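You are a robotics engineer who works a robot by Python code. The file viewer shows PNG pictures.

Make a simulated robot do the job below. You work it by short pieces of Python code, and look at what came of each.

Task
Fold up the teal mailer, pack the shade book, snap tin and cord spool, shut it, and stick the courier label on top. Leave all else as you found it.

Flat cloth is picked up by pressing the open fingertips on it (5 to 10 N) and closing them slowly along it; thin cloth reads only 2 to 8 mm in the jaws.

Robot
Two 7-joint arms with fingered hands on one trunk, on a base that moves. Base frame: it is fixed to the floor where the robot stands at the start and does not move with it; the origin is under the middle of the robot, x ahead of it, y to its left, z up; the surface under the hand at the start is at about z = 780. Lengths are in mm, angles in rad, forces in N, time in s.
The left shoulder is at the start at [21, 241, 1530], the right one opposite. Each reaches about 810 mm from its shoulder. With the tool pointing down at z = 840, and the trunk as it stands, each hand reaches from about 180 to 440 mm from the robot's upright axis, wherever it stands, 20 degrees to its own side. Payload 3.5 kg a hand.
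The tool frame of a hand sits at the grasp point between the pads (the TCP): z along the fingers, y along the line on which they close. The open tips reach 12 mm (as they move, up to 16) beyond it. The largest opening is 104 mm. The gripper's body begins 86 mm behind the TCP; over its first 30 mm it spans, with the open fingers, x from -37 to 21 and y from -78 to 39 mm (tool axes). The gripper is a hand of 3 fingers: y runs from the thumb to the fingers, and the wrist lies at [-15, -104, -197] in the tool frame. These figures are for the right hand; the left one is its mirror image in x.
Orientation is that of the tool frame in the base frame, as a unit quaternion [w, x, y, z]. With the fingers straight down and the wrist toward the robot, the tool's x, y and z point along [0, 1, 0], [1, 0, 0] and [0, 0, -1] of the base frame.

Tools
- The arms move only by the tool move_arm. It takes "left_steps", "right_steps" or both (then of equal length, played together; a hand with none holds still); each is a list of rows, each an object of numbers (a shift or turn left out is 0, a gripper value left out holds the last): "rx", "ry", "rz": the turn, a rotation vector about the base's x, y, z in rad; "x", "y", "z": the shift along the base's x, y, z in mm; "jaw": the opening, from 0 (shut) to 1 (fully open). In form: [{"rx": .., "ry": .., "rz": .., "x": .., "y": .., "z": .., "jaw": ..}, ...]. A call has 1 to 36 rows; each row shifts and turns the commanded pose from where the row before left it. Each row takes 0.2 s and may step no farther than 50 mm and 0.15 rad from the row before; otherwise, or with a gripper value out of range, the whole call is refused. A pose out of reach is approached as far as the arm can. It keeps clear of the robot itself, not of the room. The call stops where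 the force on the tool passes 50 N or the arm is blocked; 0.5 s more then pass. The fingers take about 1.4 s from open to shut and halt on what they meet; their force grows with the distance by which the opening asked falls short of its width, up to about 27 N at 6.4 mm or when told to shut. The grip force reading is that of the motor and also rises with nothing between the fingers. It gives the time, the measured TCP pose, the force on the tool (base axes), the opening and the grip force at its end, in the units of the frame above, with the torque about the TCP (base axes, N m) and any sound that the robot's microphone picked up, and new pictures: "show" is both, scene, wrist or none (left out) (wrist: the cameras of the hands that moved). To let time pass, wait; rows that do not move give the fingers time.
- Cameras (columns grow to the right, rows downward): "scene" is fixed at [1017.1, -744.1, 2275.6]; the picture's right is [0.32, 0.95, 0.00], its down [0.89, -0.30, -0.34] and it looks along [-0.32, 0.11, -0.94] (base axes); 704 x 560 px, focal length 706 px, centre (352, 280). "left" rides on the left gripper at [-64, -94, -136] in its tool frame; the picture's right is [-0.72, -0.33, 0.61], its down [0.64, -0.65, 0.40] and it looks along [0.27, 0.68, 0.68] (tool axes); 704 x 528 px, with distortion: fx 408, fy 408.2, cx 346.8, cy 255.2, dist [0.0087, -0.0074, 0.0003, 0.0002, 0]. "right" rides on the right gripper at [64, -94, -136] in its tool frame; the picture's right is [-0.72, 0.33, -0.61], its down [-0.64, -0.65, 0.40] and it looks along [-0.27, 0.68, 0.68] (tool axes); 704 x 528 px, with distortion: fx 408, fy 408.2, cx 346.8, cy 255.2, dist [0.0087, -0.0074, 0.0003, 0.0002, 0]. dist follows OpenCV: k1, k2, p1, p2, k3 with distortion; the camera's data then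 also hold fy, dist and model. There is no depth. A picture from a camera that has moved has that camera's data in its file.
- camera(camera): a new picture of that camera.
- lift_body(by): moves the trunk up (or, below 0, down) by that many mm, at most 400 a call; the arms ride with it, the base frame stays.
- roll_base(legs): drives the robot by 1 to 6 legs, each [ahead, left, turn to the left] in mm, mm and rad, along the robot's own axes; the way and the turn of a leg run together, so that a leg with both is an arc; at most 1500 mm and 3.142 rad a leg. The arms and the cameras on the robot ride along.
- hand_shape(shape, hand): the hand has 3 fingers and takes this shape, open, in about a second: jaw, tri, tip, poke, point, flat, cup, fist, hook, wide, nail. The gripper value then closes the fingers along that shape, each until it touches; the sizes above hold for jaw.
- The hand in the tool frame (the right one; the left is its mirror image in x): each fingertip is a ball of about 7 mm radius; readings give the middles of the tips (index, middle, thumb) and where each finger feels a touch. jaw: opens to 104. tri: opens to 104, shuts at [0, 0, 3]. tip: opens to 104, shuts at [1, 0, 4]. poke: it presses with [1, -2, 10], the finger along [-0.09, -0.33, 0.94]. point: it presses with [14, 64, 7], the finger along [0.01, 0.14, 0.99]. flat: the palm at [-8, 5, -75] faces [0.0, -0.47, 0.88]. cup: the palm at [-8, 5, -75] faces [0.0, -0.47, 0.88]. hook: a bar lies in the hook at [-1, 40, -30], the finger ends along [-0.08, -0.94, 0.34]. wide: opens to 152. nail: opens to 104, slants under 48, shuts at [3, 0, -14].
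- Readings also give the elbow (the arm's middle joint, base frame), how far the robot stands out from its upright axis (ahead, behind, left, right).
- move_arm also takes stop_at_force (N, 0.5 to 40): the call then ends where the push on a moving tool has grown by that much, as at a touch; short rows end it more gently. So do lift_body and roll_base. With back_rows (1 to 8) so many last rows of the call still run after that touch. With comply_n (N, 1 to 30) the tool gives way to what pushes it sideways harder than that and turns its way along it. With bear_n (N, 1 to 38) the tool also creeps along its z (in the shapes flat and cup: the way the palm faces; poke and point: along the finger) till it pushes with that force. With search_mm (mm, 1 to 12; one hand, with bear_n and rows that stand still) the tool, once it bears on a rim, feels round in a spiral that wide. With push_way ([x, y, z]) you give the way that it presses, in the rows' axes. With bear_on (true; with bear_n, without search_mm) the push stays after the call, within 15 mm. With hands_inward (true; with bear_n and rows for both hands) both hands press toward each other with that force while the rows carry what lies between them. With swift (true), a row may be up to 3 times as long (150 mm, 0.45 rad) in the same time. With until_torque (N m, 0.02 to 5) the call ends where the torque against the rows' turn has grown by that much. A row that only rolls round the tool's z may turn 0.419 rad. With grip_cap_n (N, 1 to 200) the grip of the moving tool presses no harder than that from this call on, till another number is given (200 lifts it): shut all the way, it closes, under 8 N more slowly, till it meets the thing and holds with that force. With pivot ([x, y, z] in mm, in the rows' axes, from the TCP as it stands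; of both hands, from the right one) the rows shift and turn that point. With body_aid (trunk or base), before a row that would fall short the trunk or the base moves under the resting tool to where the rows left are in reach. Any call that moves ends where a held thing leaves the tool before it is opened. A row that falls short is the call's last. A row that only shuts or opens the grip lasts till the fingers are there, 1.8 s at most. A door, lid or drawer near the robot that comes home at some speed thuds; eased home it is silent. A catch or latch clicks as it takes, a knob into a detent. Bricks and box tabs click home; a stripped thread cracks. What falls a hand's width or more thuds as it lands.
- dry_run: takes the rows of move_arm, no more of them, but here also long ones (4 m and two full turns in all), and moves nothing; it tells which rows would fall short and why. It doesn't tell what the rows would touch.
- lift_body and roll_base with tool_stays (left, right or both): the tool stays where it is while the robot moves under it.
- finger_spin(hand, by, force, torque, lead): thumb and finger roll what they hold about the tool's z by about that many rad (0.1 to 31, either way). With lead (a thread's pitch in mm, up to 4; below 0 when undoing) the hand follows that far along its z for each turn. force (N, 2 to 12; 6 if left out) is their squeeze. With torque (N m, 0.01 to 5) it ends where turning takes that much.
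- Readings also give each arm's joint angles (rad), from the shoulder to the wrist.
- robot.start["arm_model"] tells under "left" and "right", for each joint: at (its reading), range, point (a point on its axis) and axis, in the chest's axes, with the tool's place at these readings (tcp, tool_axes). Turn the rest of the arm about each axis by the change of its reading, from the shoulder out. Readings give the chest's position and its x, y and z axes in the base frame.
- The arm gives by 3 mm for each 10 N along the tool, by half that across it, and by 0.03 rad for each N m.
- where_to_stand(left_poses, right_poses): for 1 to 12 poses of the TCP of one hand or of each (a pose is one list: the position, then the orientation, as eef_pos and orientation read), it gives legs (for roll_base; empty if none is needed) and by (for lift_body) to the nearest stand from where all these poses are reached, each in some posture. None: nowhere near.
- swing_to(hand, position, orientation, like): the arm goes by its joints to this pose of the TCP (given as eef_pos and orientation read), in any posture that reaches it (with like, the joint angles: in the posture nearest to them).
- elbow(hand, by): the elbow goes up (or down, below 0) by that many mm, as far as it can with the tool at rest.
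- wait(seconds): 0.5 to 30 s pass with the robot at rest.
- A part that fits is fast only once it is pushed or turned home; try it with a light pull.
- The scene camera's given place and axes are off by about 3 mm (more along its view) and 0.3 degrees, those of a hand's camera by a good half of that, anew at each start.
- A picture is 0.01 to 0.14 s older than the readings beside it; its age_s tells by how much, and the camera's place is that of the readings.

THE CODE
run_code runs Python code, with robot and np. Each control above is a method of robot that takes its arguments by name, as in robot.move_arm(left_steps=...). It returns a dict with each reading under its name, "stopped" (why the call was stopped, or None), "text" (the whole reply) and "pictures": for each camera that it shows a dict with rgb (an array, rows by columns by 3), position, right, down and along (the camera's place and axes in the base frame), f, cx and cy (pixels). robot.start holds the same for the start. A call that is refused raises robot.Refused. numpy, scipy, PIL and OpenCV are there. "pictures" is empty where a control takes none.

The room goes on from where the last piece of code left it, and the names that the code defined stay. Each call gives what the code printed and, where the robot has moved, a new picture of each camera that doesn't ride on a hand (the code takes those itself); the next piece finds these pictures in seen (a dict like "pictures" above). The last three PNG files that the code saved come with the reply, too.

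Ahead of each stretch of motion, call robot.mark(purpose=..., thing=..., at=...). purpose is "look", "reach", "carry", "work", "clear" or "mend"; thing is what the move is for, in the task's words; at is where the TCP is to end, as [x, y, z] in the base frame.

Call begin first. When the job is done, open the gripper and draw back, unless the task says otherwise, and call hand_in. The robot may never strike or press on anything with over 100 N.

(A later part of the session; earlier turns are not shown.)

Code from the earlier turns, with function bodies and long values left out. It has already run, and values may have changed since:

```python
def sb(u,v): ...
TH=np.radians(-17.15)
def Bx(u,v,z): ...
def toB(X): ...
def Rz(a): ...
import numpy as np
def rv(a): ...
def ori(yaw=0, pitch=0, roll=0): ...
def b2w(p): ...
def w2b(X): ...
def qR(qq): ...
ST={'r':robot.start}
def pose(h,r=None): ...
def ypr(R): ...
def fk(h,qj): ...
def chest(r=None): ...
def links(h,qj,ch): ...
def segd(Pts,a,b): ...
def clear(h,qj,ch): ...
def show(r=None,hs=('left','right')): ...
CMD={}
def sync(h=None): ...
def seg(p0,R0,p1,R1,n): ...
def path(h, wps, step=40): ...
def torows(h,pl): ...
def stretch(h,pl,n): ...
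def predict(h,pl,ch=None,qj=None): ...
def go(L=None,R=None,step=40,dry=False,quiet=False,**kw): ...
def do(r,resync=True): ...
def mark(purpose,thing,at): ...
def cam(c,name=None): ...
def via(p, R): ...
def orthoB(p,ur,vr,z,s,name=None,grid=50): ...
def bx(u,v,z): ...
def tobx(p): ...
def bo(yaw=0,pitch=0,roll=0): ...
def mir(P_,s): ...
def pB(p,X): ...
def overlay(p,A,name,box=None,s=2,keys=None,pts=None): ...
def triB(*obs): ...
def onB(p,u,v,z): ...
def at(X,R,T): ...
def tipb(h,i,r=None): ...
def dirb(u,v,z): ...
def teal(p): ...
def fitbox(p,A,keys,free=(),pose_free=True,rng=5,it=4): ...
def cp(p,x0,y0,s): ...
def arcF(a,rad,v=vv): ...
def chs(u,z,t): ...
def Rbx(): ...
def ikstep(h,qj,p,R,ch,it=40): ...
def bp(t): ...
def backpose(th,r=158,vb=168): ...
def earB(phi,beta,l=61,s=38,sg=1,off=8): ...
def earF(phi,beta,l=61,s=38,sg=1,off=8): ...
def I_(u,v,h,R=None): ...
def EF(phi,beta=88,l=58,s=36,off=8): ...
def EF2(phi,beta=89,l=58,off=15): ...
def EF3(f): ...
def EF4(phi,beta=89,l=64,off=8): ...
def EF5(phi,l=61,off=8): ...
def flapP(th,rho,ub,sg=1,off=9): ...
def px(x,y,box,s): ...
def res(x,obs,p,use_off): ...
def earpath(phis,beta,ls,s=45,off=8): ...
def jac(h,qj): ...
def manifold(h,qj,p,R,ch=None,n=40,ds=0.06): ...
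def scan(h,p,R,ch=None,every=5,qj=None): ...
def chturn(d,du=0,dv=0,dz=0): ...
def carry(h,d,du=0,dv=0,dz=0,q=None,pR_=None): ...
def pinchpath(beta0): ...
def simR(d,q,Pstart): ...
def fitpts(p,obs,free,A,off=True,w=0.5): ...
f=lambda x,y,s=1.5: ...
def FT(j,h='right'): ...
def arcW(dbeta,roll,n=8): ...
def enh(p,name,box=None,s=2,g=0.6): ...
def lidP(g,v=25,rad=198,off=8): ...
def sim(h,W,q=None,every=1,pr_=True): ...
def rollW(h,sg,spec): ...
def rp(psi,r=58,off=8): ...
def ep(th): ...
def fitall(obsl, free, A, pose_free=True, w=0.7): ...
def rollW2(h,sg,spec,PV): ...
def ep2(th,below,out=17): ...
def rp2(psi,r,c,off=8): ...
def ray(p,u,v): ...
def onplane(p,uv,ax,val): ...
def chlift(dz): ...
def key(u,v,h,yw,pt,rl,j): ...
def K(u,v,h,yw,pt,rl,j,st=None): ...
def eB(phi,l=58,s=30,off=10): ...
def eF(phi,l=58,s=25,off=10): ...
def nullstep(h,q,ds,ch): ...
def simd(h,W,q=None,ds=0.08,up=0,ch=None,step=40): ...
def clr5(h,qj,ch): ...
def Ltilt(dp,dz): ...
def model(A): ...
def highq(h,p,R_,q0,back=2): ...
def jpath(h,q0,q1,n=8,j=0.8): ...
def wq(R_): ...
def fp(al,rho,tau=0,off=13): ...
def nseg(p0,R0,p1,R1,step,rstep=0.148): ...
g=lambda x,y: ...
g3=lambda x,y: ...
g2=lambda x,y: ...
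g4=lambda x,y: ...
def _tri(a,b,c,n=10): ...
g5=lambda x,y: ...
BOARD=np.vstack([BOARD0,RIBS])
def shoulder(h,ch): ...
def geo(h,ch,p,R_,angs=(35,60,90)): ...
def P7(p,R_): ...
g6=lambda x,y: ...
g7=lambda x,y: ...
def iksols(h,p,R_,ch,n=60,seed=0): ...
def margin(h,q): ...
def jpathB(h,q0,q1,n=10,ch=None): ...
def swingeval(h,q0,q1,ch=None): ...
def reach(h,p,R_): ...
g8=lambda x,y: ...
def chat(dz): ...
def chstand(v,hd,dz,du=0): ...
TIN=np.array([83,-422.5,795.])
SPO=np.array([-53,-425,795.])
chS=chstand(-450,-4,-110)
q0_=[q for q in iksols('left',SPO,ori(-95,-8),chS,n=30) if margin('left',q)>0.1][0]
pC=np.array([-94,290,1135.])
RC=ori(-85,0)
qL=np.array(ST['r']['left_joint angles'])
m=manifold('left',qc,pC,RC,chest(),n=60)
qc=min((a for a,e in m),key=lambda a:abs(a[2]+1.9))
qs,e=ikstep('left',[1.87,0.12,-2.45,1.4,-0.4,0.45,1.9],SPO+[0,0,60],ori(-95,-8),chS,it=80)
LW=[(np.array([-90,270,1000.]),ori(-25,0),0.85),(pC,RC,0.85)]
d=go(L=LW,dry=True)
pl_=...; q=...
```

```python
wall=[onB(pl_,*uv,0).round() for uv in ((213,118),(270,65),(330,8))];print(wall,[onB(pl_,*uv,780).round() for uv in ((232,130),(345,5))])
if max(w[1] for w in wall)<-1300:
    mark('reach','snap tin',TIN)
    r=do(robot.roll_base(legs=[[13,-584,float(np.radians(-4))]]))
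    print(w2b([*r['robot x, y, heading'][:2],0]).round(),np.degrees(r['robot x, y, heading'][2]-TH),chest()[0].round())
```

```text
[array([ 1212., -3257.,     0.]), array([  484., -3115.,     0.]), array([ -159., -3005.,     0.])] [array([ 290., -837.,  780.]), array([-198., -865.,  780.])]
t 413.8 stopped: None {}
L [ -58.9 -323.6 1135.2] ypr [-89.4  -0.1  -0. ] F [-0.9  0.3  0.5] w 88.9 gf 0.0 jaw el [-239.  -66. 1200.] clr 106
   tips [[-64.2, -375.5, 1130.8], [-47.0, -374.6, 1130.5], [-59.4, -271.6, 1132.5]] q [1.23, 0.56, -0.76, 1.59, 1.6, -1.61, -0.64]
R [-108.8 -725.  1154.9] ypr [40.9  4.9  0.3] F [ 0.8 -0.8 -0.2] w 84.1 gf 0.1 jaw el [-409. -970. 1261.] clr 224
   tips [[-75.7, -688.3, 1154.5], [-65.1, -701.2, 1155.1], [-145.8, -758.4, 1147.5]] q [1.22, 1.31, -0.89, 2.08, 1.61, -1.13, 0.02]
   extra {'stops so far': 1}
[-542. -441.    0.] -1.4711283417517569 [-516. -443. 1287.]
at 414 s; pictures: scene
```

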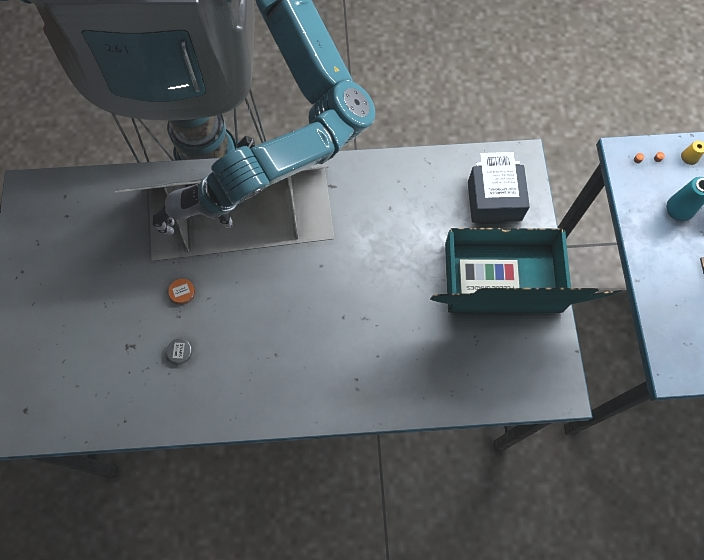

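```python
ps=seen['scene'];pl_=cam('left');pr_=cam('right')
def around(p,X,rad,name,s):
    uv=pB(p,X)[0];b=(int(uv[0]-rad),int(uv[1]-rad),int(uv[0]+rad),int(uv[1]+rad));b=(max(b[0],0),max(b[1],0),b[2],b[3]);enh(p,name,box=b,s=s,g=0.8);return b
print(pB(pl_,[TIN,SPO]),pB(pr_,[TIN,SPO]))
overlay(pl_,None,'l.png',s=1.5,pts=[TIN,SPO]);overlay(pr_,None,'r.png',s=1.5,pts=[TIN,SPO])
```

```text
[[412.81518796 411.6212936 ]
 [501.77641271 347.87164978]] [[206.17477821 204.99359683]
 [107.58678029 202.25341093]]
at 414 s; pictures: l.png, r.png
```

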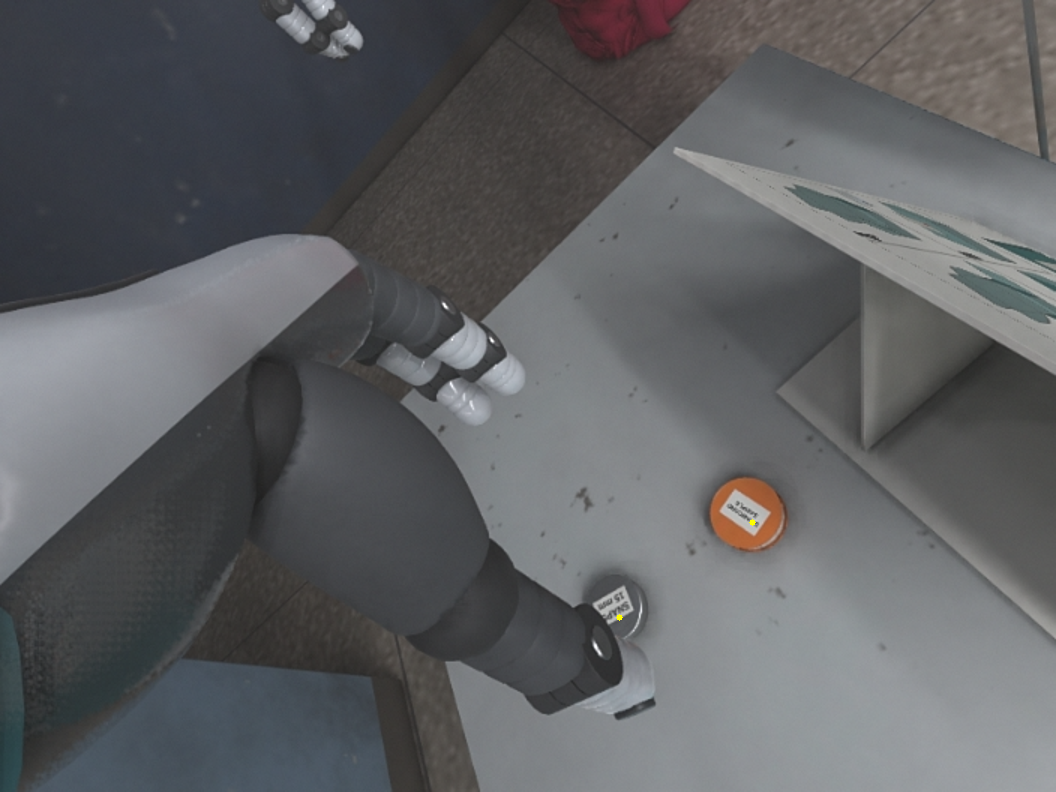

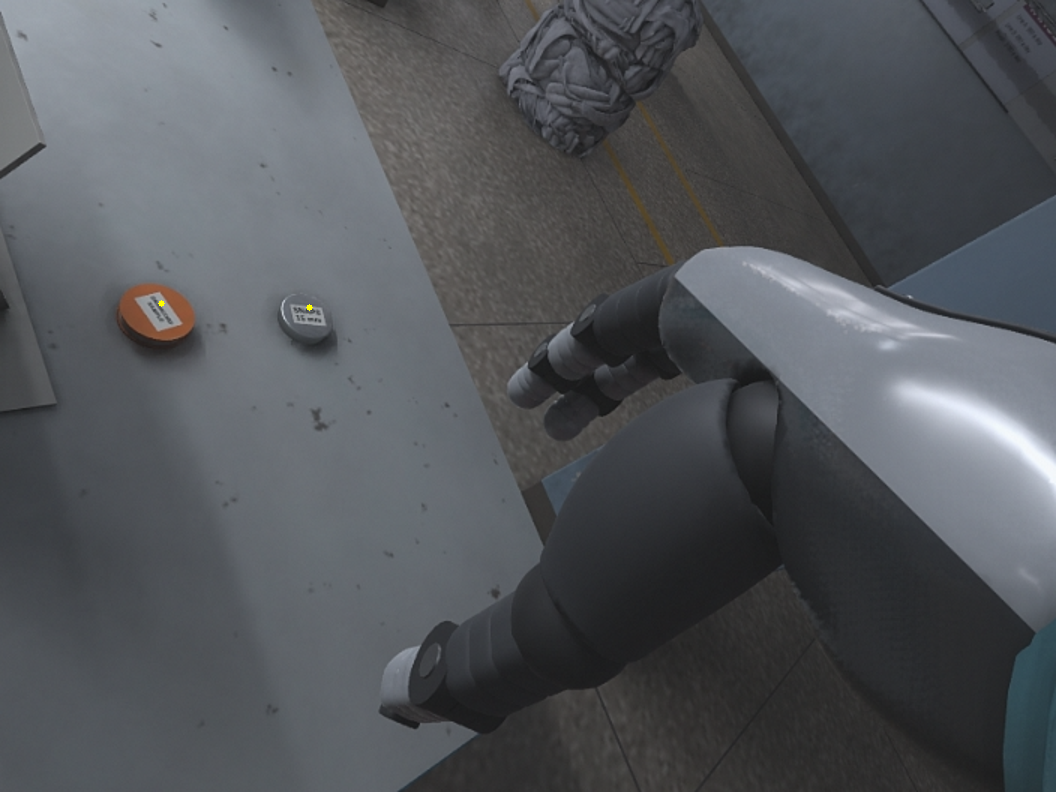

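```python
for n,a,b in (('spool',(745,512),(157,312)),('tin',(613,606),(308,316)),('board corner',(676,150),(45,146)),('plate corner',(778,392),(56,404))):
    print(n,triB((pl_,*g2(*a)),(pr_,*g2(*b))))
print('scene',onB(ps,*g5(326,603),806).round(1),onB(ps,*g5(319,843),806).round(1),onB(ps,*g5(207,482),783).round(1))
b1=around(pr_,SPO+[0,-8,0],40,'r1.png',10);b2=around(pr_,TIN+[0,-8,0],40,'r2.png',10);enh(ps,'s.png',box=(155,270,205,375),s=9,g=0.8);print(b1,b2)
```

```text
spool (array([ -55.4, -434. ,  795.5]), [2.8, 2.8])
tin (array([  81. , -432.6,  795.6]), [2.5, 2.5])
board corner (array([-172.9, -513.3, 1043.9]), [1.2, 1.2])
plate corner (array([-133.1, -508.1,  782.8]), [1.7, 1.7])
scene [ -54.  -425.8  806. ] [  82.1 -422.2  806. ] [-137.1 -503.1  783. ]
(68, 167, 148, 247) (167, 169, 247, 249)
at 414 s; pictures: r1.png, r2.png, s.png
```

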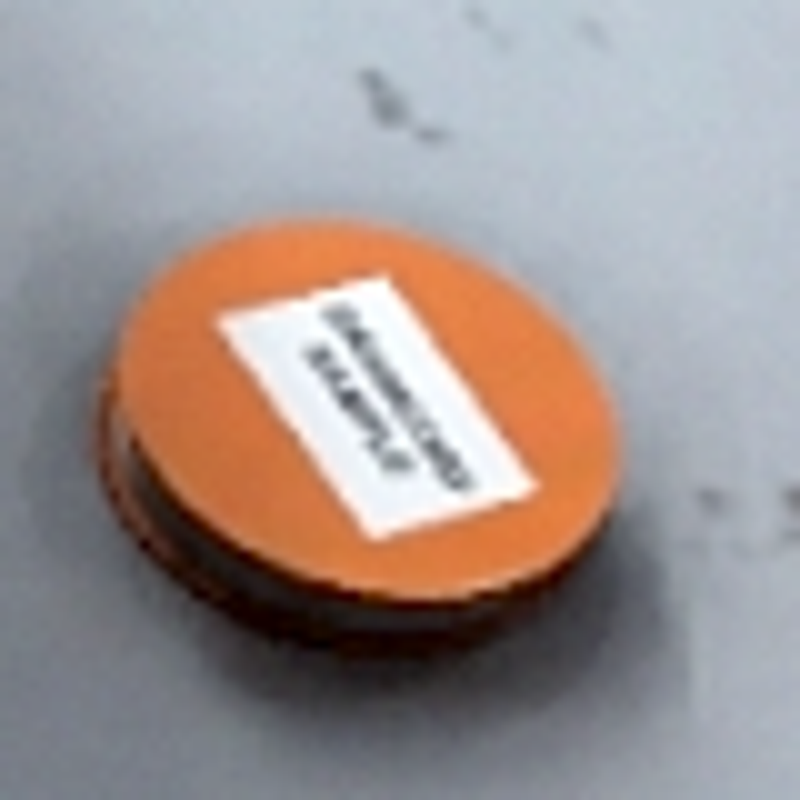

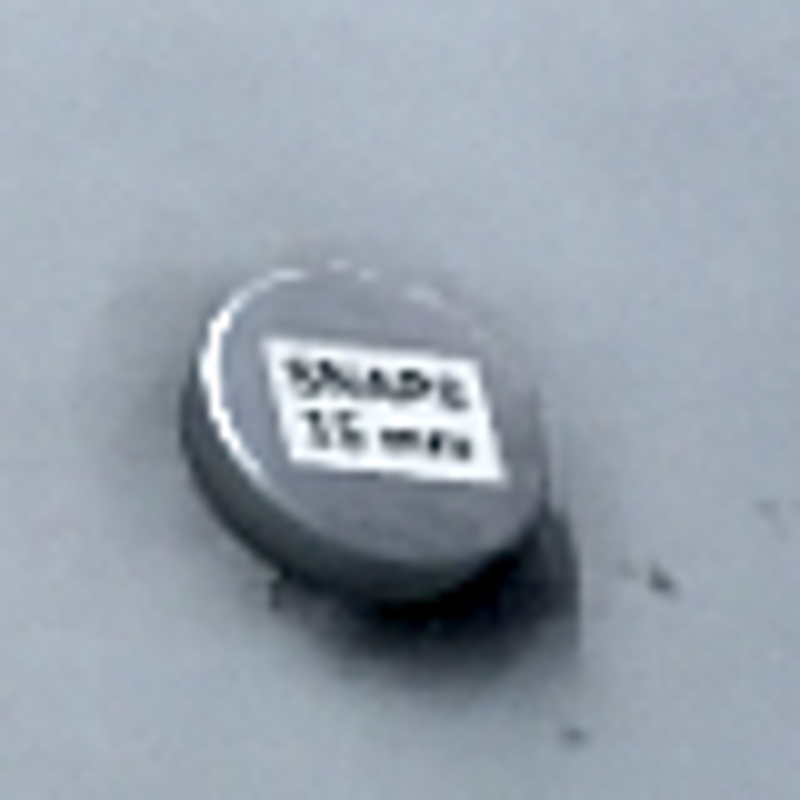

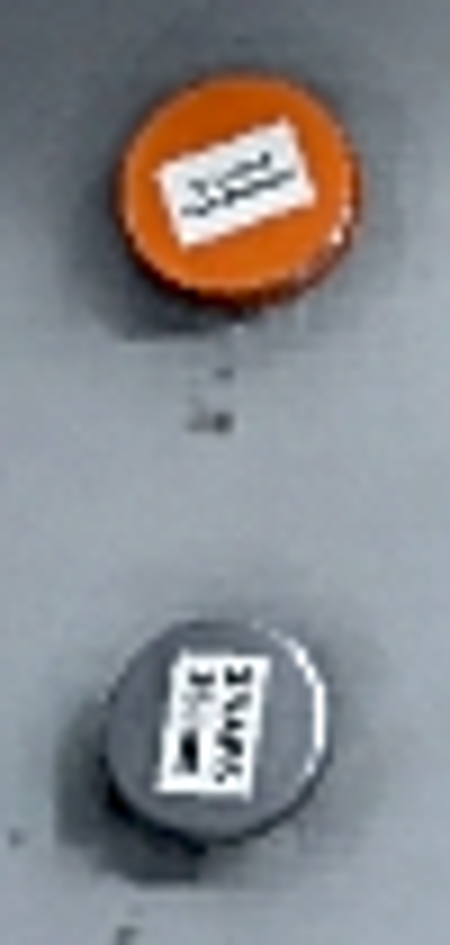

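```python
def circ(p,pts,z):
    Q=np.array([onB(p,*uv,z)[:2] for uv in pts]);M=np.c_[2*Q,np.ones(len(Q))];s=np.linalg.lstsq(M,(Q**2).sum(1),rcond=None)[0];return s[:2].round(1),round(2*np.sqrt(s[2]+s[0]**2+s[1]**2),1)
for z in (796,800):
    print(z,'spool',circ(pr_,[px(x,y,b1,10) for x,y in ((116,370),(190,245),(310,215),(500,280),(622,450),(560,565),(420,598),(220,525))],z),'tin',circ(pr_,[px(x,y,b2,10) for x,y in ((200,360),(250,280),(345,260),(480,320),(550,470),(500,555),(410,568),(270,500))],z))
print('spool bottom',circ(pr_,[px(x,y,b1,10) for x,y in ((95,430),(130,545),(230,620),(370,660),(500,640),(600,545))],780),'tin bottom',circ(pr_,[px(x,y,b2,10) for x,y in ((180,410),(205,510),(280,578),(390,606),(490,585))],780))
BOARD=BOARD+np.array([4,-6,0]) if BOARD[:,1].min()>-511 else BOARD;BS=BOARD[::2]
TIN=np.array([81,-431,792.]);SPO=np.array([-55,-433,792.])
CH110=chest();AX=w2b([*ST['r']['robot x, y, heading'][:2],0])
for dz in (-110,-140,-170):
    ch=chat(dz);print(dz,'R',[(yw,geo('right',ch,TIN,ori(yw,2),angs=(60,90,115))) for yw in (20,30,40,50)]);print('    L',[(yw,geo('left',ch,SPO,ori(yw,-2),angs=(35,50,65))) for yw in (-85,-95,-105)])
```

```text
796 spool (array([ -57.4, -433.1]), np.float64(56.1)) tin (array([  77.5, -431.8]), np.float64(54.6))
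800 spool (array([ -58.8, -435.6]), np.float64(55.7)) tin (array([  75. , -434.4]), np.float64(54.1))
spool bottom (array([ -56. , -432.2]), np.float64(58.1)) tin bottom (array([  80.1, -430.6]), np.float64(53.7))
-110 R [(20, ([62, 65, 62], 533)), (30, ([74, 77, 74], 536)), (40, ([84, 87, 84], 543)), (50, ([91, 93, 89], 553))]
    L [(-85, ([67, 62, 49], 472)), (-95, ([73, 66, 52], 487)), (-105, ([74, 68, 48], 503))]
-140 R [(20, ([69, 74, 74], 516)), (30, ([82, 87, 86], 519)), (40, ([93, 98, 96], 526)), (50, ([102, 107, 104], 537))]
    L [(-85, ([68, 63, 43], 454)), (-95, ([74, 68, 41], 470)), (-105, ([74, 64, 37], 486))]
-170 R [(20, ([75, 82, 84], 501)), (30, ([87, 95, 95], 504)), (40, ([100, 106, 106], 511)), (50, ([110, 116, 115], 521))]
    L [(-85, ([67, 61, 30], 438)), (-95, ([74, 57, 27], 454)), (-105, ([74, 52, 24], 470))]
at 414 s; pictures: none, as the robot has not moved
```

```python
p,R=pose('left');m=manifold('left',ST['r']['left_joint angles'],p,R,chest(),n=70)
for a,e in m[::10]: print(a.round(2),links('left',a,chest())['el'].round(),round(clear('left',a,chat(-110))))
mark('reach','snap tin',TIN)
r=robot.elbow(hand='left',by=150);ST['r']=r;sync();show(r,('left',))
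if clear('left',r['left_joint angles'],chat(-110))>70:
    r=do(robot.lift_body(by=-110));print(chest()[0].round())
```

```text
[ 2.28  0.55 -2.4   1.58  2.81 -0.83 -1.23] [-260.  -68. 1428.] 116
[ 2.09  0.67 -2.08  1.58  2.45 -0.93 -0.98] [-254.  -40. 1381.] 116
[ 1.83  0.73 -1.7   1.58  2.16 -1.1  -0.81] [-248.  -27. 1328.] 108
[ 1.55  0.72 -1.29  1.58  1.91 -1.3  -0.7 ] [-242.  -30. 1272.] 61
[ 1.3   0.61 -0.88  1.58  1.68 -1.54 -0.65] [-237.  -53. 1215.] 4
[ 1.11  0.41 -0.51  1.58  1.42 -1.81 -0.65] [-233. -101. 1163.] -47
t 415.7 stopped: None {}
L [ -60.1 -324.8 1135.6] ypr [-89.4  -0.    0.1] F [ 0.  -0.4 -0.2] w 88.9 gf 0.1 jaw el [-252.  -31. 1348.] clr 133
   tips [[-65.4, -376.7, 1131.3], [-48.2, -375.8, 1131.0], [-60.5, -272.8, 1132.8]] q [1.92, 0.73, -1.83, 1.59, 2.25, -1.03, -0.86]
   extra {'stops so far': 1}
t 417.6 stopped: None {}
L [ -62.  -325.4 1026.2] ypr [-89.3  -0.    0.2] F [ 0.4 -0.1  0.1] w 88.9 gf 0.0 jaw el [-223.  -31. 1119.] clr 43
   tips [[-67.2, -377.3, 1021.8], [-50.0, -376.4, 1021.6], [-62.6, -273.4, 1023.4]] q [1.41, 0.72, -0.98, 1.74, 1.75, -1.44, -0.57]
R [-110.  -725.  1045.9] ypr [40.9  5.1  0.1] F [-0.1 -0.  -0.8] w 84.1 gf 0.1 jaw el [-396. -977. 1132.] clr 201
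   tips [[-76.8, -688.3, 1045.7], [-66.3, -701.1, 1046.4], [-146.9, -758.3, 1038.3]] q [0.95, 1.31, -0.48, 2.19, 1.58, -1.21, 0.05]
   extra {'stops so far': 1}
[-489. -446. 1178.]
at 418 s; pictures: scene
```

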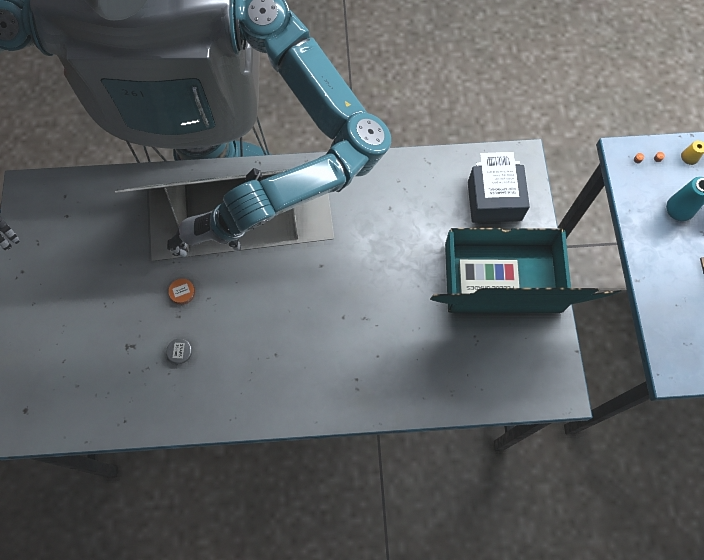

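```python
RT=ori(35,1)
RW=[(np.array([-30,-640,965.]),ori(38,3),0.8,48),(np.array([45,-510,885.]),ori(36,2),0.8,48),(TIN+[0,0,52],RT,0.8,48)]
q=simd('right',RW+[(TIN,RT,0.8)],ds=0.08)
LL=links('left',ST['r']['left_joint angles'],chest())
print([round(min(np.linalg.norm(p+R_@np.array(x)-y) for x in ([64,-94,-136],[-15,-104,-197],[0,0,-100]) for y in (LL['tcp'],LL['tcp']+[0,-60,0],LL['palm']))) for p,R_,j in path('right',RW)])
d=go(R=RW+[(TIN,RT,0.8)],dry=True)
if 'every row is in reach' in d['text']:
    r=go(R=RW,grip_cap_n=15);pr_=cam('right')
    ring=lambda c,rad,z:[np.array([c[0]+rad*np.cos(t),c[1]+rad*np.sin(t),z]) for t in np.linspace(0,2*np.pi,13)[:-1]]
    overlay(pr_,None,'r.png',s=1.5,pts=ring(TIN,27,796)+ring(SPO,28.5,796))
```

```text
clr,elz,wr_u,err [(184, 1092, -165, 0), (171, 1062, -138, 0), (135, 1036, -111, 0), (104, 1017, -92, 0), (82, 1002, -74, 0), (75, 991, -55, 0), (87, 985, -36, 0), (89, 983, -24, 0), (71, 986, -11, 0), (53, 995, 1, 0), (51, 987, 1, 0), (48, 982, 1, 0)] [ 0.93 -0.15 -0.54  0.94  0.36 -1.03 -0.12]
[330, 294, 261, 230, 202, 167, 131, 105, 84, 73]
right pred clr [184, 171, 135, 104, 82, 75, 87, 102, 88, 73, 72, 72] maxerr 0 elbow [-219. -676. 1014.] q [ 1.11  0.03 -1.06  0.94  0.71 -0.89  0.16] sh-wr 543
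12 rows; every row is in reach
right fingertips at the last pose, as now bent (base frame): [[584.0, -961.0, 788.0], [589.0, -978.0, 788.0], [492.0, -998.0, 787.0]]
t 420.1 stopped: None {}
R [  80.3 -433.6  842.4] ypr [34.7  0.7  0.4] F [0.4 1.1 0.3] w 84.1 gf 0.0 jaw el [-208. -689. 1022.] clr 73
   tips [[117.1, -400.8, 838.5], [126.3, -414.6, 839.0], [39.4, -462.3, 839.4]] q [1.15, 0.07, -1.01, 1.08, 0.71, -1.04, 0.2]
   extra {"right joints allow a turn about the tool's z of": [0.698, -0.698], 'stops so far': 1}
at 420 s; pictures: scene, r.png
```

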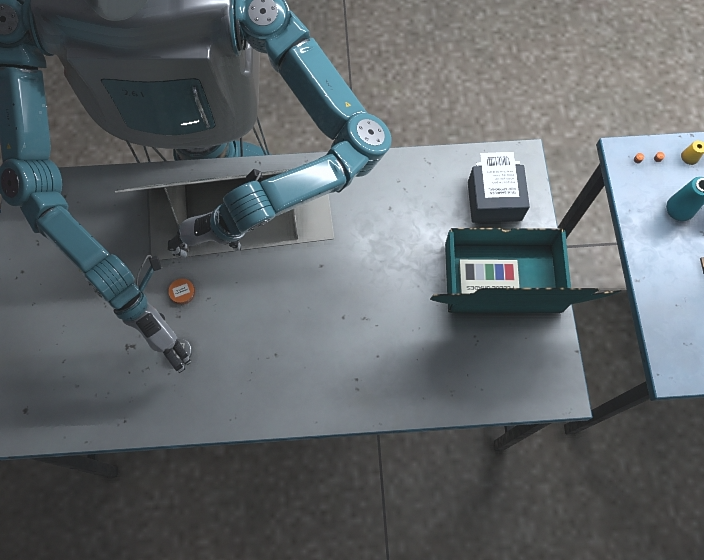

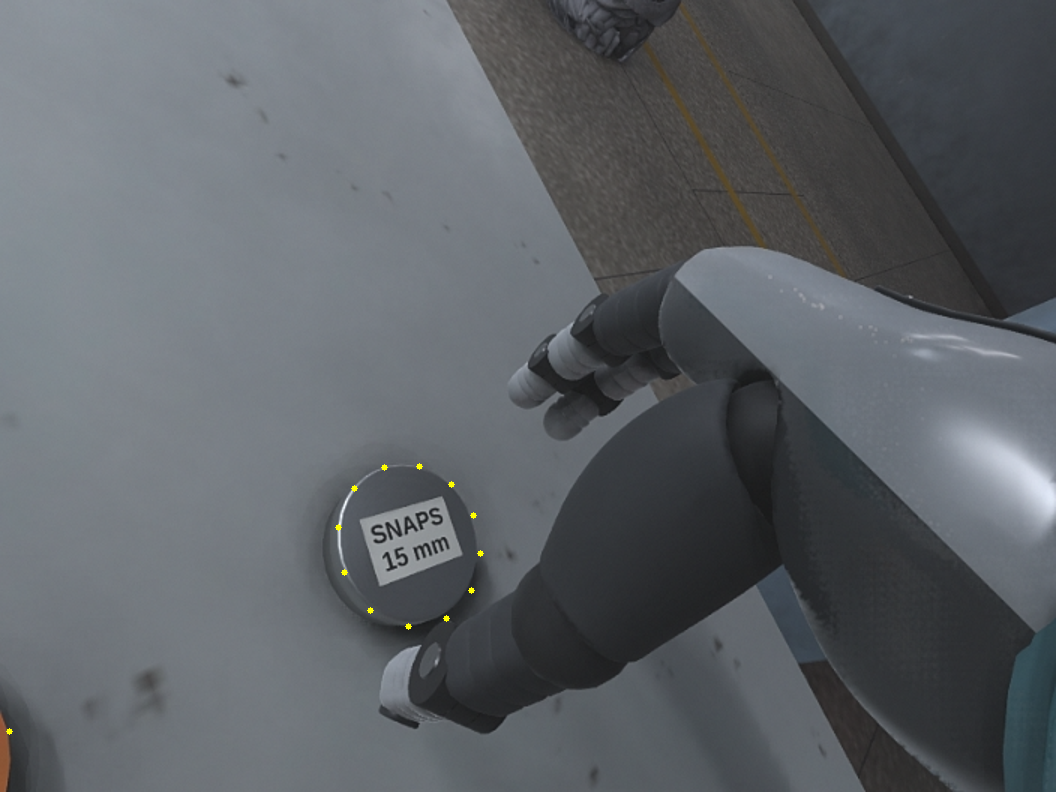

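```python
TG=np.array([80.2,-429.8,792.5])
r=go(R=[(TG+[0,0,12],RT,0.8)],quiet=True)
r=go(R=[(TG,RT,0.8,6)],stop_at_force=4,quiet=True);print(r['stopped'],pose('right')[0])
r=go(R=[(None,None,0.3),(None,None,0.3)],grip_cap_n=15)
if 47<r['right_width']<60:
    mark('carry','snap tin',bx(0,-30,806))
    RW=[(TG+[0,0,25],RT,None),(TG+[-8,-15,70],RT,None),(np.array([20,-560,960.]),ori(35,1),None,48),(np.array([-30,-660,1040.]),ori(30,1),None,48)]
    d=go(R=RW,dry=True)
    if 'every row is in reach' in d['text']: r=go(R=RW)
pr_=cam('right','r.png')
```

```text
None [  81.19300268 -431.65118593  791.8       ]
t 422.4 stopped: None {}
R [  81.9 -432.   792.3] ypr [34.8  0.7  0.4] F [-0.3 -0.5  2.7] w 48.0 gf 5.1 jaw el [-217. -677. 1011.] clr 72
   tips [[101.4, -411.1, 789.0], [110.3, -425.7, 788.8], [52.6, -453.5, 789.2]] q [1.1, 0.03, -1.03, 0.95, 0.7, -0.91, 0.15]
   extra {'left_mean force': [0.18, -0.06, 0.1], 'right_mean force': [-0.3, 0.07, 1.38], 'right_touch': [[5.6, 23.1, 4.6], [-8.4, 21.6, 5.8], [0.8, -32.0, 5.5]], "right joints allow a turn about the tool's z of": [1.047, -0.524], 'stops so far': 1}
right pred clr [71, 75, 80, 97, 86, 81, 90, 111, 142, 177] maxerr 0 elbow [-276. -895. 1080.] q [ 1.17  0.8  -0.63  1.99  1.15 -1.56  0.33] sh-wr 365
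10 rows; every row is in reach
right fingertips at the last pose, as now bent (base frame): [[391.0, -1156.0, 1036.0], [394.0, -1173.0, 1035.0], [330.0, -1177.0, 1036.0]]
t 425.0 stopped: None {}
R [ -29.6 -663.2 1036.1] ypr [30.   0.9  0.4] F [ 0.5 -0.6 -0.5] w 42.4 gf 14.9 jaw el [-277. -900. 1084.] clr 178
   tips [[-9.9, -643.6, 1032.4], [-1.8, -660.9, 1033.7], [-57.8, -681.1, 1032.3]] q [1.19, 0.83, -0.67, 1.99, 1.18, -1.52, 0.34]
   extra {'right_touch': [[5.7, 22.6, 4.4], [-9.2, 21.7, 4.7], [0.8, -30.1, 3.8]], "right joints allow a turn about the tool's z of": [2.967, -2.967], 'stops so far': 1}
at 425 s; pictures: scene, r.png
```

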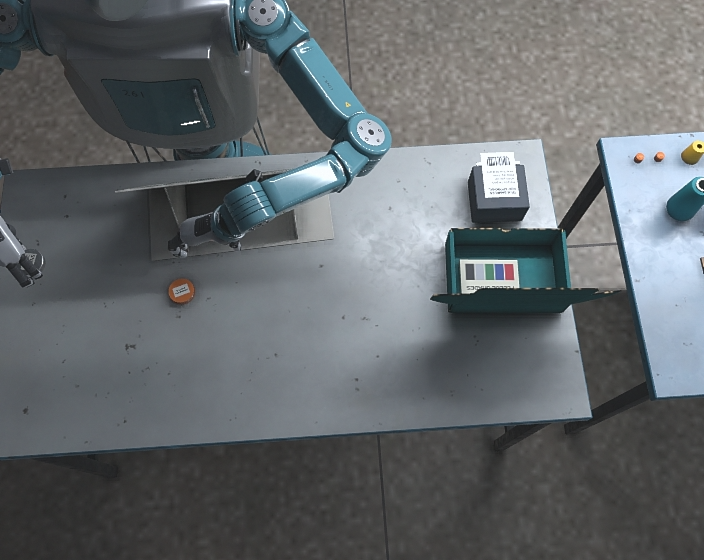

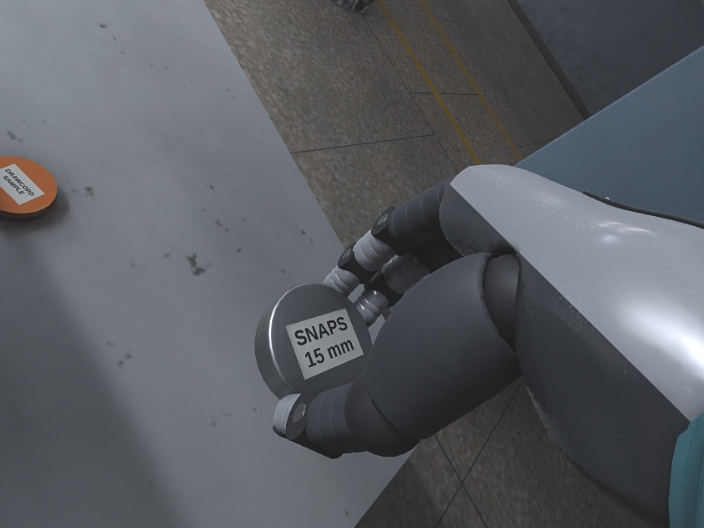

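```python
SPO=np.array([-55.5,-432.5,792.]);RS=ori(-95,0)
qL=np.array(ST['r']['left_joint angles'])
for zz in (45,):
    qs,e=ikstep('left',[1.9,0.15,-2.35,1.4,2.5,-0.5,-1.1],SPO+[0,0,zz],RS,chest(),it=80)
    m=manifold('left',qs,SPO+[0,0,zz],RS,chest(),n=40)
    for a,e in m[::5]: print(a.round(2),links('left',a,chest())['el'].round(),clr5('left',a,chest()))
qs=m[3][0];print(qs.round(2));jpathB('left',qL,qs,n=10)
```

```text
[ 1.91  0.24 -2.38  1.46  2.81 -0.47 -1.37] [-165. -158. 1210.] [110, 87, 91, 79, 86]
[ 1.85  0.29 -2.28  1.46  2.59 -0.5  -1.21] [-166. -145. 1196.] [98, 83, 91, 79, 86]
[ 1.79  0.34 -2.16  1.46  2.38 -0.55 -1.07] [-168. -132. 1178.] [83, 77, 91, 79, 86]
[ 1.7   0.39 -2.02  1.46  2.18 -0.63 -0.95] [-172. -121. 1156.] [65, 66, 91, 79, 86]
[ 1.59  0.43 -1.85  1.46  1.99 -0.73 -0.87] [-178. -111. 1131.] [42, 49, 91, 79, 86]
[ 1.48  0.45 -1.67  1.46  1.83 -0.84 -0.81] [-185. -106. 1103.] [16, 23, 91, 79, 86]
[ 1.35  0.45 -1.48  1.46  1.68 -0.96 -0.78] [-195. -106. 1074.] [-13, -6, 91, 79, 86]
[ 1.22  0.43 -1.29  1.46  1.55 -1.09 -0.77] [-206. -111. 1045.] [-42, -32, 91, 79, 86]
[ 1.1   0.38 -1.09  1.46  1.42 -1.22 -0.79] [-218. -122. 1016.] [-45, -31, 91, 79, 86]
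[ 0.98  0.31 -0.9   1.46  1.28 -1.35 -0.82] [-232. -139.  991.] [-49, -32, 91, 79, 86]
[ 1.88  0.27 -2.32  1.46  2.68 -0.48 -1.27]
0.0 tcp [ -60. -325. 1025.] cam [-125. -232. 1161.] wr [ -47. -220. 1223.] el [-222.  -30. 1117.] clr 43
0.1 tcp [ -73. -360. 1011.] cam [-123. -255. 1145.] wr [ -41. -249. 1203.] el [-212.  -42. 1122.] clr 41
0.2 tcp [ -85. -391.  996.] cam [-123. -277. 1127.] wr [ -39. -275. 1182.] el [-203.  -55. 1129.] clr 42
0.3 tcp [ -97. -416.  981.] cam [-124. -297. 1109.] wr [ -38. -298. 1161.] el [-195.  -68. 1136.] clr 46
0.4 tcp [-106. -437.  963.] cam [-125. -314. 1090.] wr [ -38. -317. 1139.] el [-188.  -80. 1143.] clr 45
0.5 tcp [-111. -452.  944.] cam [-127. -328. 1070.] wr [ -39. -331. 1118.] el [-182.  -93. 1152.] clr 42
0.6 tcp [-112. -462.  923.] cam [-128. -338. 1049.] wr [ -40. -341. 1097.] el [-177. -105. 1161.] clr 43
0.7 tcp [-107. -465.  901.] cam [-128. -344. 1029.] wr [ -40. -345. 1077.] el [-173. -117. 1170.] clr 46
0.8 tcp [ -96. -462.  878.] cam [-125. -345. 1009.] wr [ -39. -345. 1060.] el [-169. -128. 1180.] clr 53
0.9 tcp [ -79. -451.  856.] cam [-120. -342.  990.] wr [ -36. -339. 1045.] el [-167. -139. 1191.] clr 62
1.0 tcp [ -56. -432.  837.] cam [-111. -333.  973.] wr [ -31. -330. 1034.] el [-166. -150. 1202.] clr 79
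at 425 s; pictures: none, as the robot has not moved
```

```python
mark('reach','cord spool',SPO)
r=robot.elbow(hand='left',by=170);ST['r']=r;sync('left');show(r,('left',))
qL=np.array(r['left_joint angles']);jpathB('left',qL,qs,n=8)
if min(clear('left',qL*(1-t)+qs*t,chest()) for t in np.linspace(0,1,11))>55:
    try:
        r=robot.swing_to(hand='left',position=[float(x) for x in b2w(SPO+[0,0,45])],orientation=wq(RS),like=[float(x) for x in qs]);ST['r']=r;sync('left');show(r,('left',))
    except robot.Refused as e: print('refused',e)
pl_=cam('left');overlay(pl_,None,'l.png',s=1.5,pts=ring(SPO,28.5,796))
```

```text
t 427.1 stopped: None {}
L [ -59.1 -325.1 1025. ] ypr [-89.4  -0.1   0.1] F [-0.7  0.7  0.4] w 88.9 gf 0.1 jaw el [-243.  -30. 1285.] clr 108
   tips [[-64.3, -377.0, 1020.6], [-47.1, -376.1, 1020.3], [-59.5, -273.1, 1022.3]] q [2.27, 0.72, -2.17, 1.74, 2.47, -0.85, -0.95]
   extra {'right_touch': [[5.6, 23.0, 4.9], [-8.9, 21.2, 5.0], [0.9, -29.6, 3.7]], 'stops so far': 1}
0.0 tcp [ -59. -325. 1025.] cam [-125. -232. 1161.] wr [ -46. -221. 1222.] el [-241.  -30. 1285.] clr 108
0.12 tcp [ -54. -338. 1002.] cam [-117. -244. 1139.] wr [ -38. -234. 1199.] el [-228.  -44. 1278.] clr 107
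0.25 tcp [ -50. -352.  979.] cam [-111. -257. 1116.] wr [ -31. -247. 1176.] el [-215.  -58. 1270.] clr 95
0.38 tcp [ -47. -365.  956.] cam [-107. -269. 1092.] wr [ -26. -260. 1152.] el [-203.  -73. 1261.] clr 85
0.5 tcp [ -46. -378.  932.] cam [-104. -282. 1068.] wr [ -23. -274. 1128.] el [-193.  -88. 1250.] clr 78
0.62 tcp [ -46. -392.  907.] cam [-103. -295. 1044.] wr [ -22. -288. 1103.] el [-184. -103. 1238.] clr 75
0.75 tcp [ -48. -405.  882.] cam [-104. -307. 1019.] wr [ -23. -302. 1079.] el [-176. -119. 1226.] clr 76
0.88 tcp [ -51. -419.  858.] cam [-106. -320.  994.] wr [ -26. -316. 1055.] el [-169. -134. 1212.] clr 81
1.0 tcp [ -55. -433.  833.] cam [-110. -334.  969.] wr [ -31. -330. 1030.] el [-164. -150. 1198.] clr 79
t 429.0 stopped: None {}
L [ -55.3 -432.2  837. ] ypr [-95.  -0.   0.] F [-0.4 -0.7  0.7] w 88.9 gf 0.1 jaw el [-166. -142. 1190.] clr 79
   tips [[-65.6, -483.4, 832.7], [-48.4, -484.2, 832.4], [-50.7, -380.4, 834.2]] q [1.83, 0.31, -2.24, 1.46, 2.53, -0.52, -1.17]
   extra {'right_touch': [[5.2, 23.7, 5.8], [-8.8, 21.4, 4.8], [0.2, -30.1, 4.6]], 'stops so far': 1}
at 429 s; pictures: scene, l.png
```

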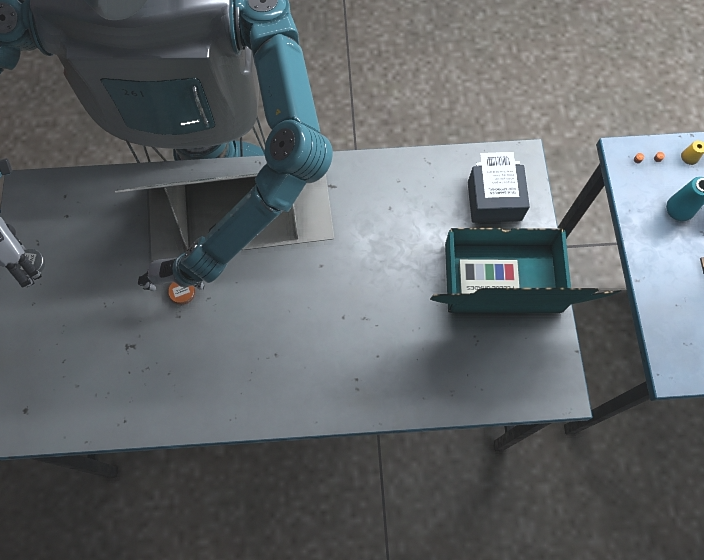

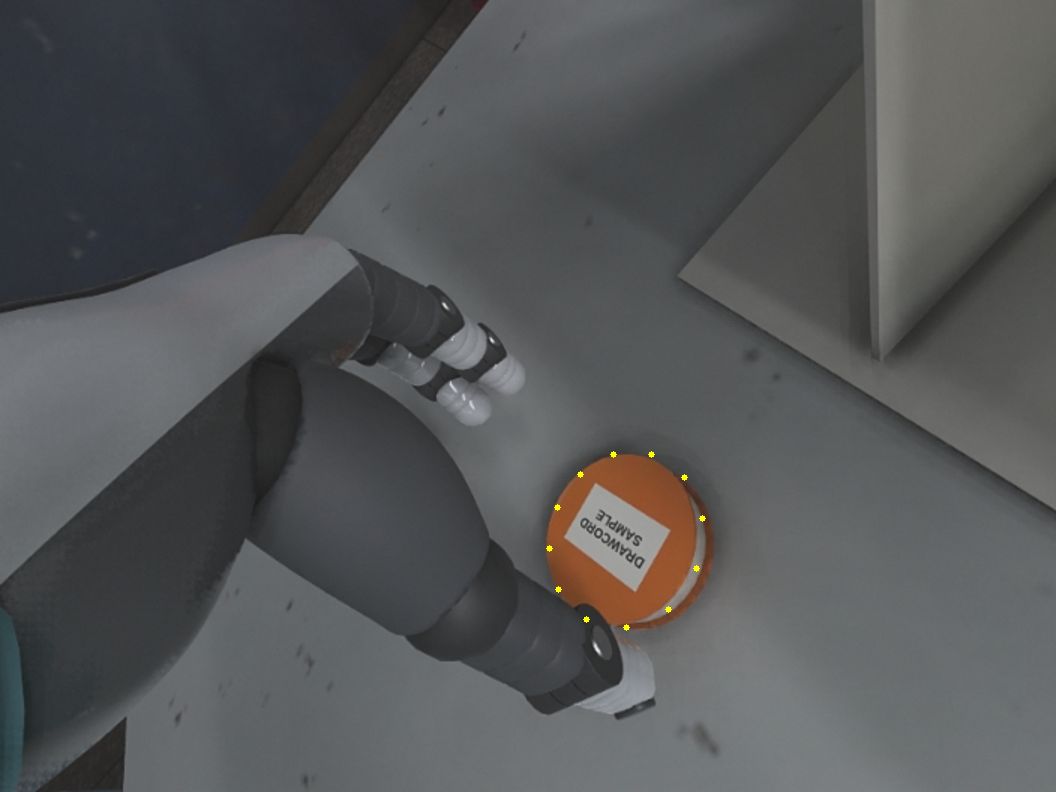

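```python
SG=np.array([-55,-432.3,793.])
LW=[(SG+[0,0,10],RS,0.8,50),(SG,RS,0.8)]
simd('left',LW,ds=0.15)
r=go(L=LW,grip_cap_n=15)
if clear('left',r['left_joint angles'],chest())>35:
    r=go(L=[(None,None,0.3)],grip_cap_n=15)
pl_=cam('left','l.png')
```

```text
clr,elz,wr_u,err [(60, 1155, -31, 0), (49, 1138, -31, 0)] [ 1.64  0.33 -2.11  1.36  2.31 -0.56 -1.11]
t 429.9 stopped: None {}
L [ -57.  -432.4  791.8] ypr [-94.9  -0.    0. ] F [ 0.7 -0.9 -0.1] w 86.2 gf 2.5 jaw el [-168. -140. 1147.] clr 55
   tips [[-67.0, -477.7, 787.2], [-50.5, -481.4, 787.6], [-53.4, -388.5, 787.5]] q [1.68, 0.32, -2.16, 1.38, 2.38, -0.53, -1.14]
   extra {'right_touch': [[4.1, 23.2, 5.6], [-9.1, 20.1, 5.6], [1.0, -29.7, 3.9]], "left joints allow a turn about the tool's z of": [1.047, -0.349], 'stops so far': 1}
t 431.4 stopped: None {}
L [ -57.1 -432.2  791.7] ypr [-95.   -0.    0.1] F [ 0.2 -1.3 -0.1] w 43.5 gf 14.5 jaw el [-168. -140. 1147.] clr 54
   tips [[-66.0, -459.0, 788.0], [-48.8, -459.7, 787.7], [-54.4, -399.0, 789.0]] q [1.68, 0.32, -2.16, 1.38, 2.38, -0.53, -1.15]
   extra {'left_mean force': [0.0, -0.05, 0.03], 'left_touch': [[-3.8, 24.0, 5.5], [9.8, 21.8, 4.7], [0.1, -28.5, 0.2]], 'right_mean force': [0.23, 0.05, -0.72], 'right_touch': [[6.5, 22.8, 4.4], [-9.0, 21.0, 4.8], [-1.3, -30.4, 4.1]], "left joints allow a turn about the tool's z of": [1.047, -0.349], 'stops so far': 1}
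at 431 s; pictures: scene, l.png
```

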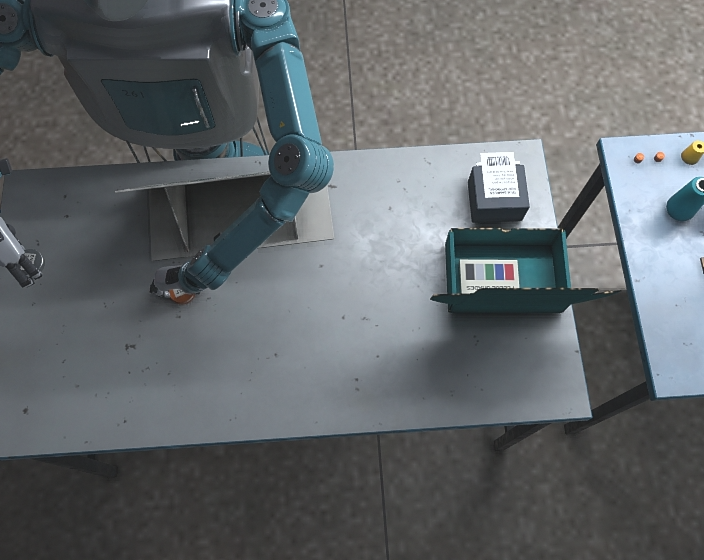

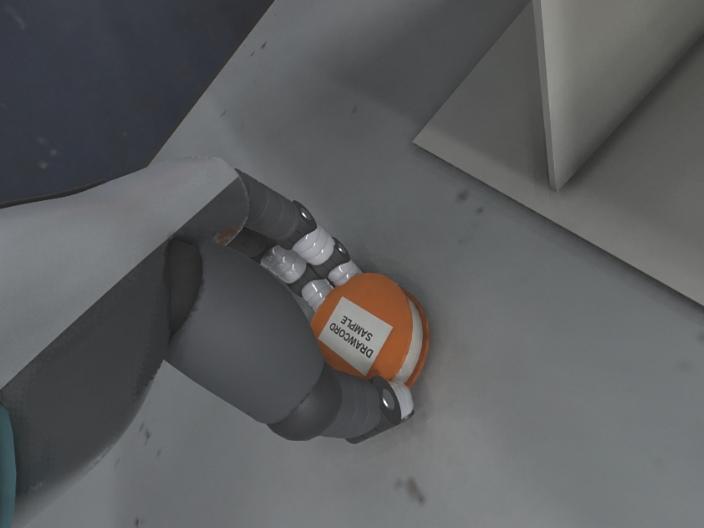

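```python
p,R=CMD['left']
LW=[(p+[0,0,40],R,None,48),(p+[2,8,86],R,None,48),(p+[4,24,131],R,None,48),(p+[4,50,170],R,None,48),(p+[2,82,205],R,None,48),(p+[0,112,240],R,None,48)]
simd('left',LW,ds=0.1);simd('left',LW,ds=0.2)
d=go(L=LW,dry=True)
if 'every row is in reach' in d['text']:
    mark('carry','cord spool',bx(0,72,795))
    r=go(L=LW[:4])
pl_=cam('left','l.png')
```

```text
clr,elz,wr_u,err [(72, 1169, -31, 0), (70, 1191, -29, 0), (71, 1208, -27, 0), (87, 1217, -27, 0), (109, 1222, -29, 0), (112, 1224, -31, 0)] [ 1.95  0.78 -1.72  1.66  2.22 -1.13 -0.88]
clr,elz,wr_u,err [(68, 1161, -31, 0), (70, 1174, -29, 0), (71, 1179, -27, 0), (85, 1178, -27, 0), (85, 1173, -29, 0), (87, 1168, -31, 0)] [ 1.66  0.76 -1.3   1.66  1.98 -1.32 -0.76]
left pred clr [75, 70, 71, 87, 109, 112] maxerr 0 elbow [-236.  -33. 1279.] q [ 2.22  0.71 -2.1   1.66  2.5  -0.97 -1.06] sh-wr 435
6 rows; every row is in reach
left fingertips at the last pose, as now bent (base frame): [[425.0, -859.0, 1029.0], [441.0, -864.0, 1029.0], [454.0, -804.0, 1030.0]]
t 432.8 stopped: None {}
L [ -50.7 -382.3  964. ] ypr [-95.   -0.    0.1] F [0.5 0.7 0. ] w 43.3 gf 14.6 jaw el [-198.  -76. 1247.] clr 88
   tips [[-59.9, -409.3, 960.4], [-42.5, -409.3, 960.1], [-48.0, -349.1, 961.3]] q [2.04, 0.55, -2.07, 1.62, 2.4, -0.79, -0.99]
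   extra {'left_touch': [[-4.2, 23.3, 1.6], [10.8, 22.1, 4.2], [0.3, -27.9, 0.6]], 'right_touch': [[6.3, 23.4, 4.9], [-9.3, 20.8, 4.8], [-0.2, -30.1, 4.4]], "left joints allow a turn about the tool's z of": [2.269, -0.524], 'stops so far': 1}
at 433 s; pictures: scene, l.png
```

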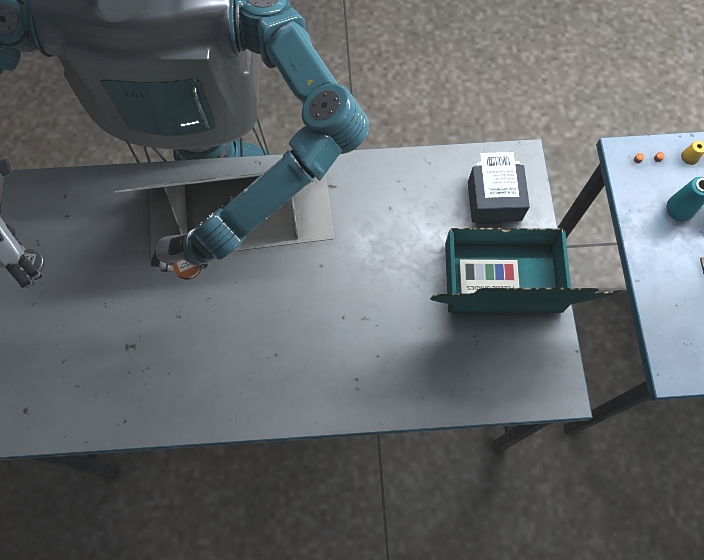

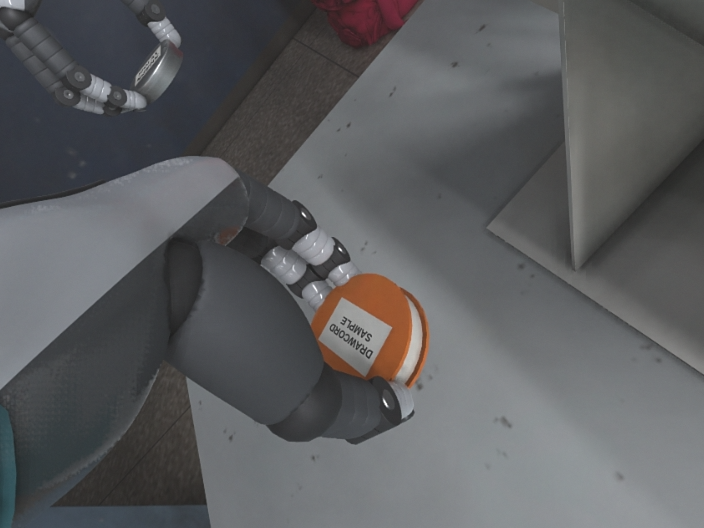

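```python
mark('carry','snap tin',bx(0,-30,806))
r=do(robot.lift_body(by=130))
def chdrive(du,dv,dh,t):
    c,A_=chest();ax=w2b([*ST['r']['robot x, y, heading'][:2],0]);Rt=Rz(np.radians(dh*t));return (ax+np.array([du,dv,0])*t+Rt@(c-ax),Rt@A_)
ax=w2b([*r['robot x, y, heading'][:2],0]);hd=np.degrees(r['robot x, y, heading'][2]-TH);print(ax,hd,chest()[0])
du,dv,dh=-567-ax[0],130-ax[1],2.5-hd
for h in ('left','right'): print(h,[round(clear(h,r[h+'_joint angles'],chdrive(du,dv,dh,t))) for t in np.linspace(0,1,13)],links(h,r[h+'_joint angles'],chdrive(du,dv,dh,1))['tcp'].round())
```

```text
t 435.0 stopped: None {}
L [ -50.5 -382.7 1092.6] ypr [-95.  -0.   0.] F [ 0.2  0.5 -0.9] w 42.7 gf 14.7 jaw el [-224.  -89. 1237.] clr 118
   tips [[-59.7, -409.7, 1089.0], [-42.2, -409.7, 1088.7], [-47.8, -349.5, 1089.9]] q [1.32, 0.5, -1.13, 1.43, 1.71, -1.35, -0.79]
R [ -29.8 -662.1 1167.3] ypr [29.8  0.6  0.2] F [-0.3 -0.3 -0.9] w 41.8 gf 15.2 jaw el [-291. -877. 1207.] clr 217
   tips [[-10.0, -643.1, 1163.7], [-2.2, -659.9, 1163.2], [-59.4, -678.9, 1163.0]] q [1.11, 0.72, -0.63, 1.84, 1.11, -1.56, 0.24]
   extra {'left_touch': [[-4.7, 22.9, 3.6], [9.6, 22.3, 4.4], [0.3, -28.4, 0.9]], 'right_touch': [[6.2, 23.1, 4.2], [-8.9, 20.9, 4.4], [0.8, -29.8, 4.0]], 'stops so far': 1}
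[-542.09900641 -441.89966876    0.        ] -1.4711283417517569 [-520.59159005 -444.78602313 1307.4       ]
left [118, 120, 123, 126, 128, 131, 133, 143, 165, 197, 234, 276, 319] [ -81.  224. 1091.]
right [217, 188, 168, 160, 163, 166, 163, 150, 146, 143, 141, 138, 135] [ -41.  -53. 1167.]
at 435 s; pictures: scene
```

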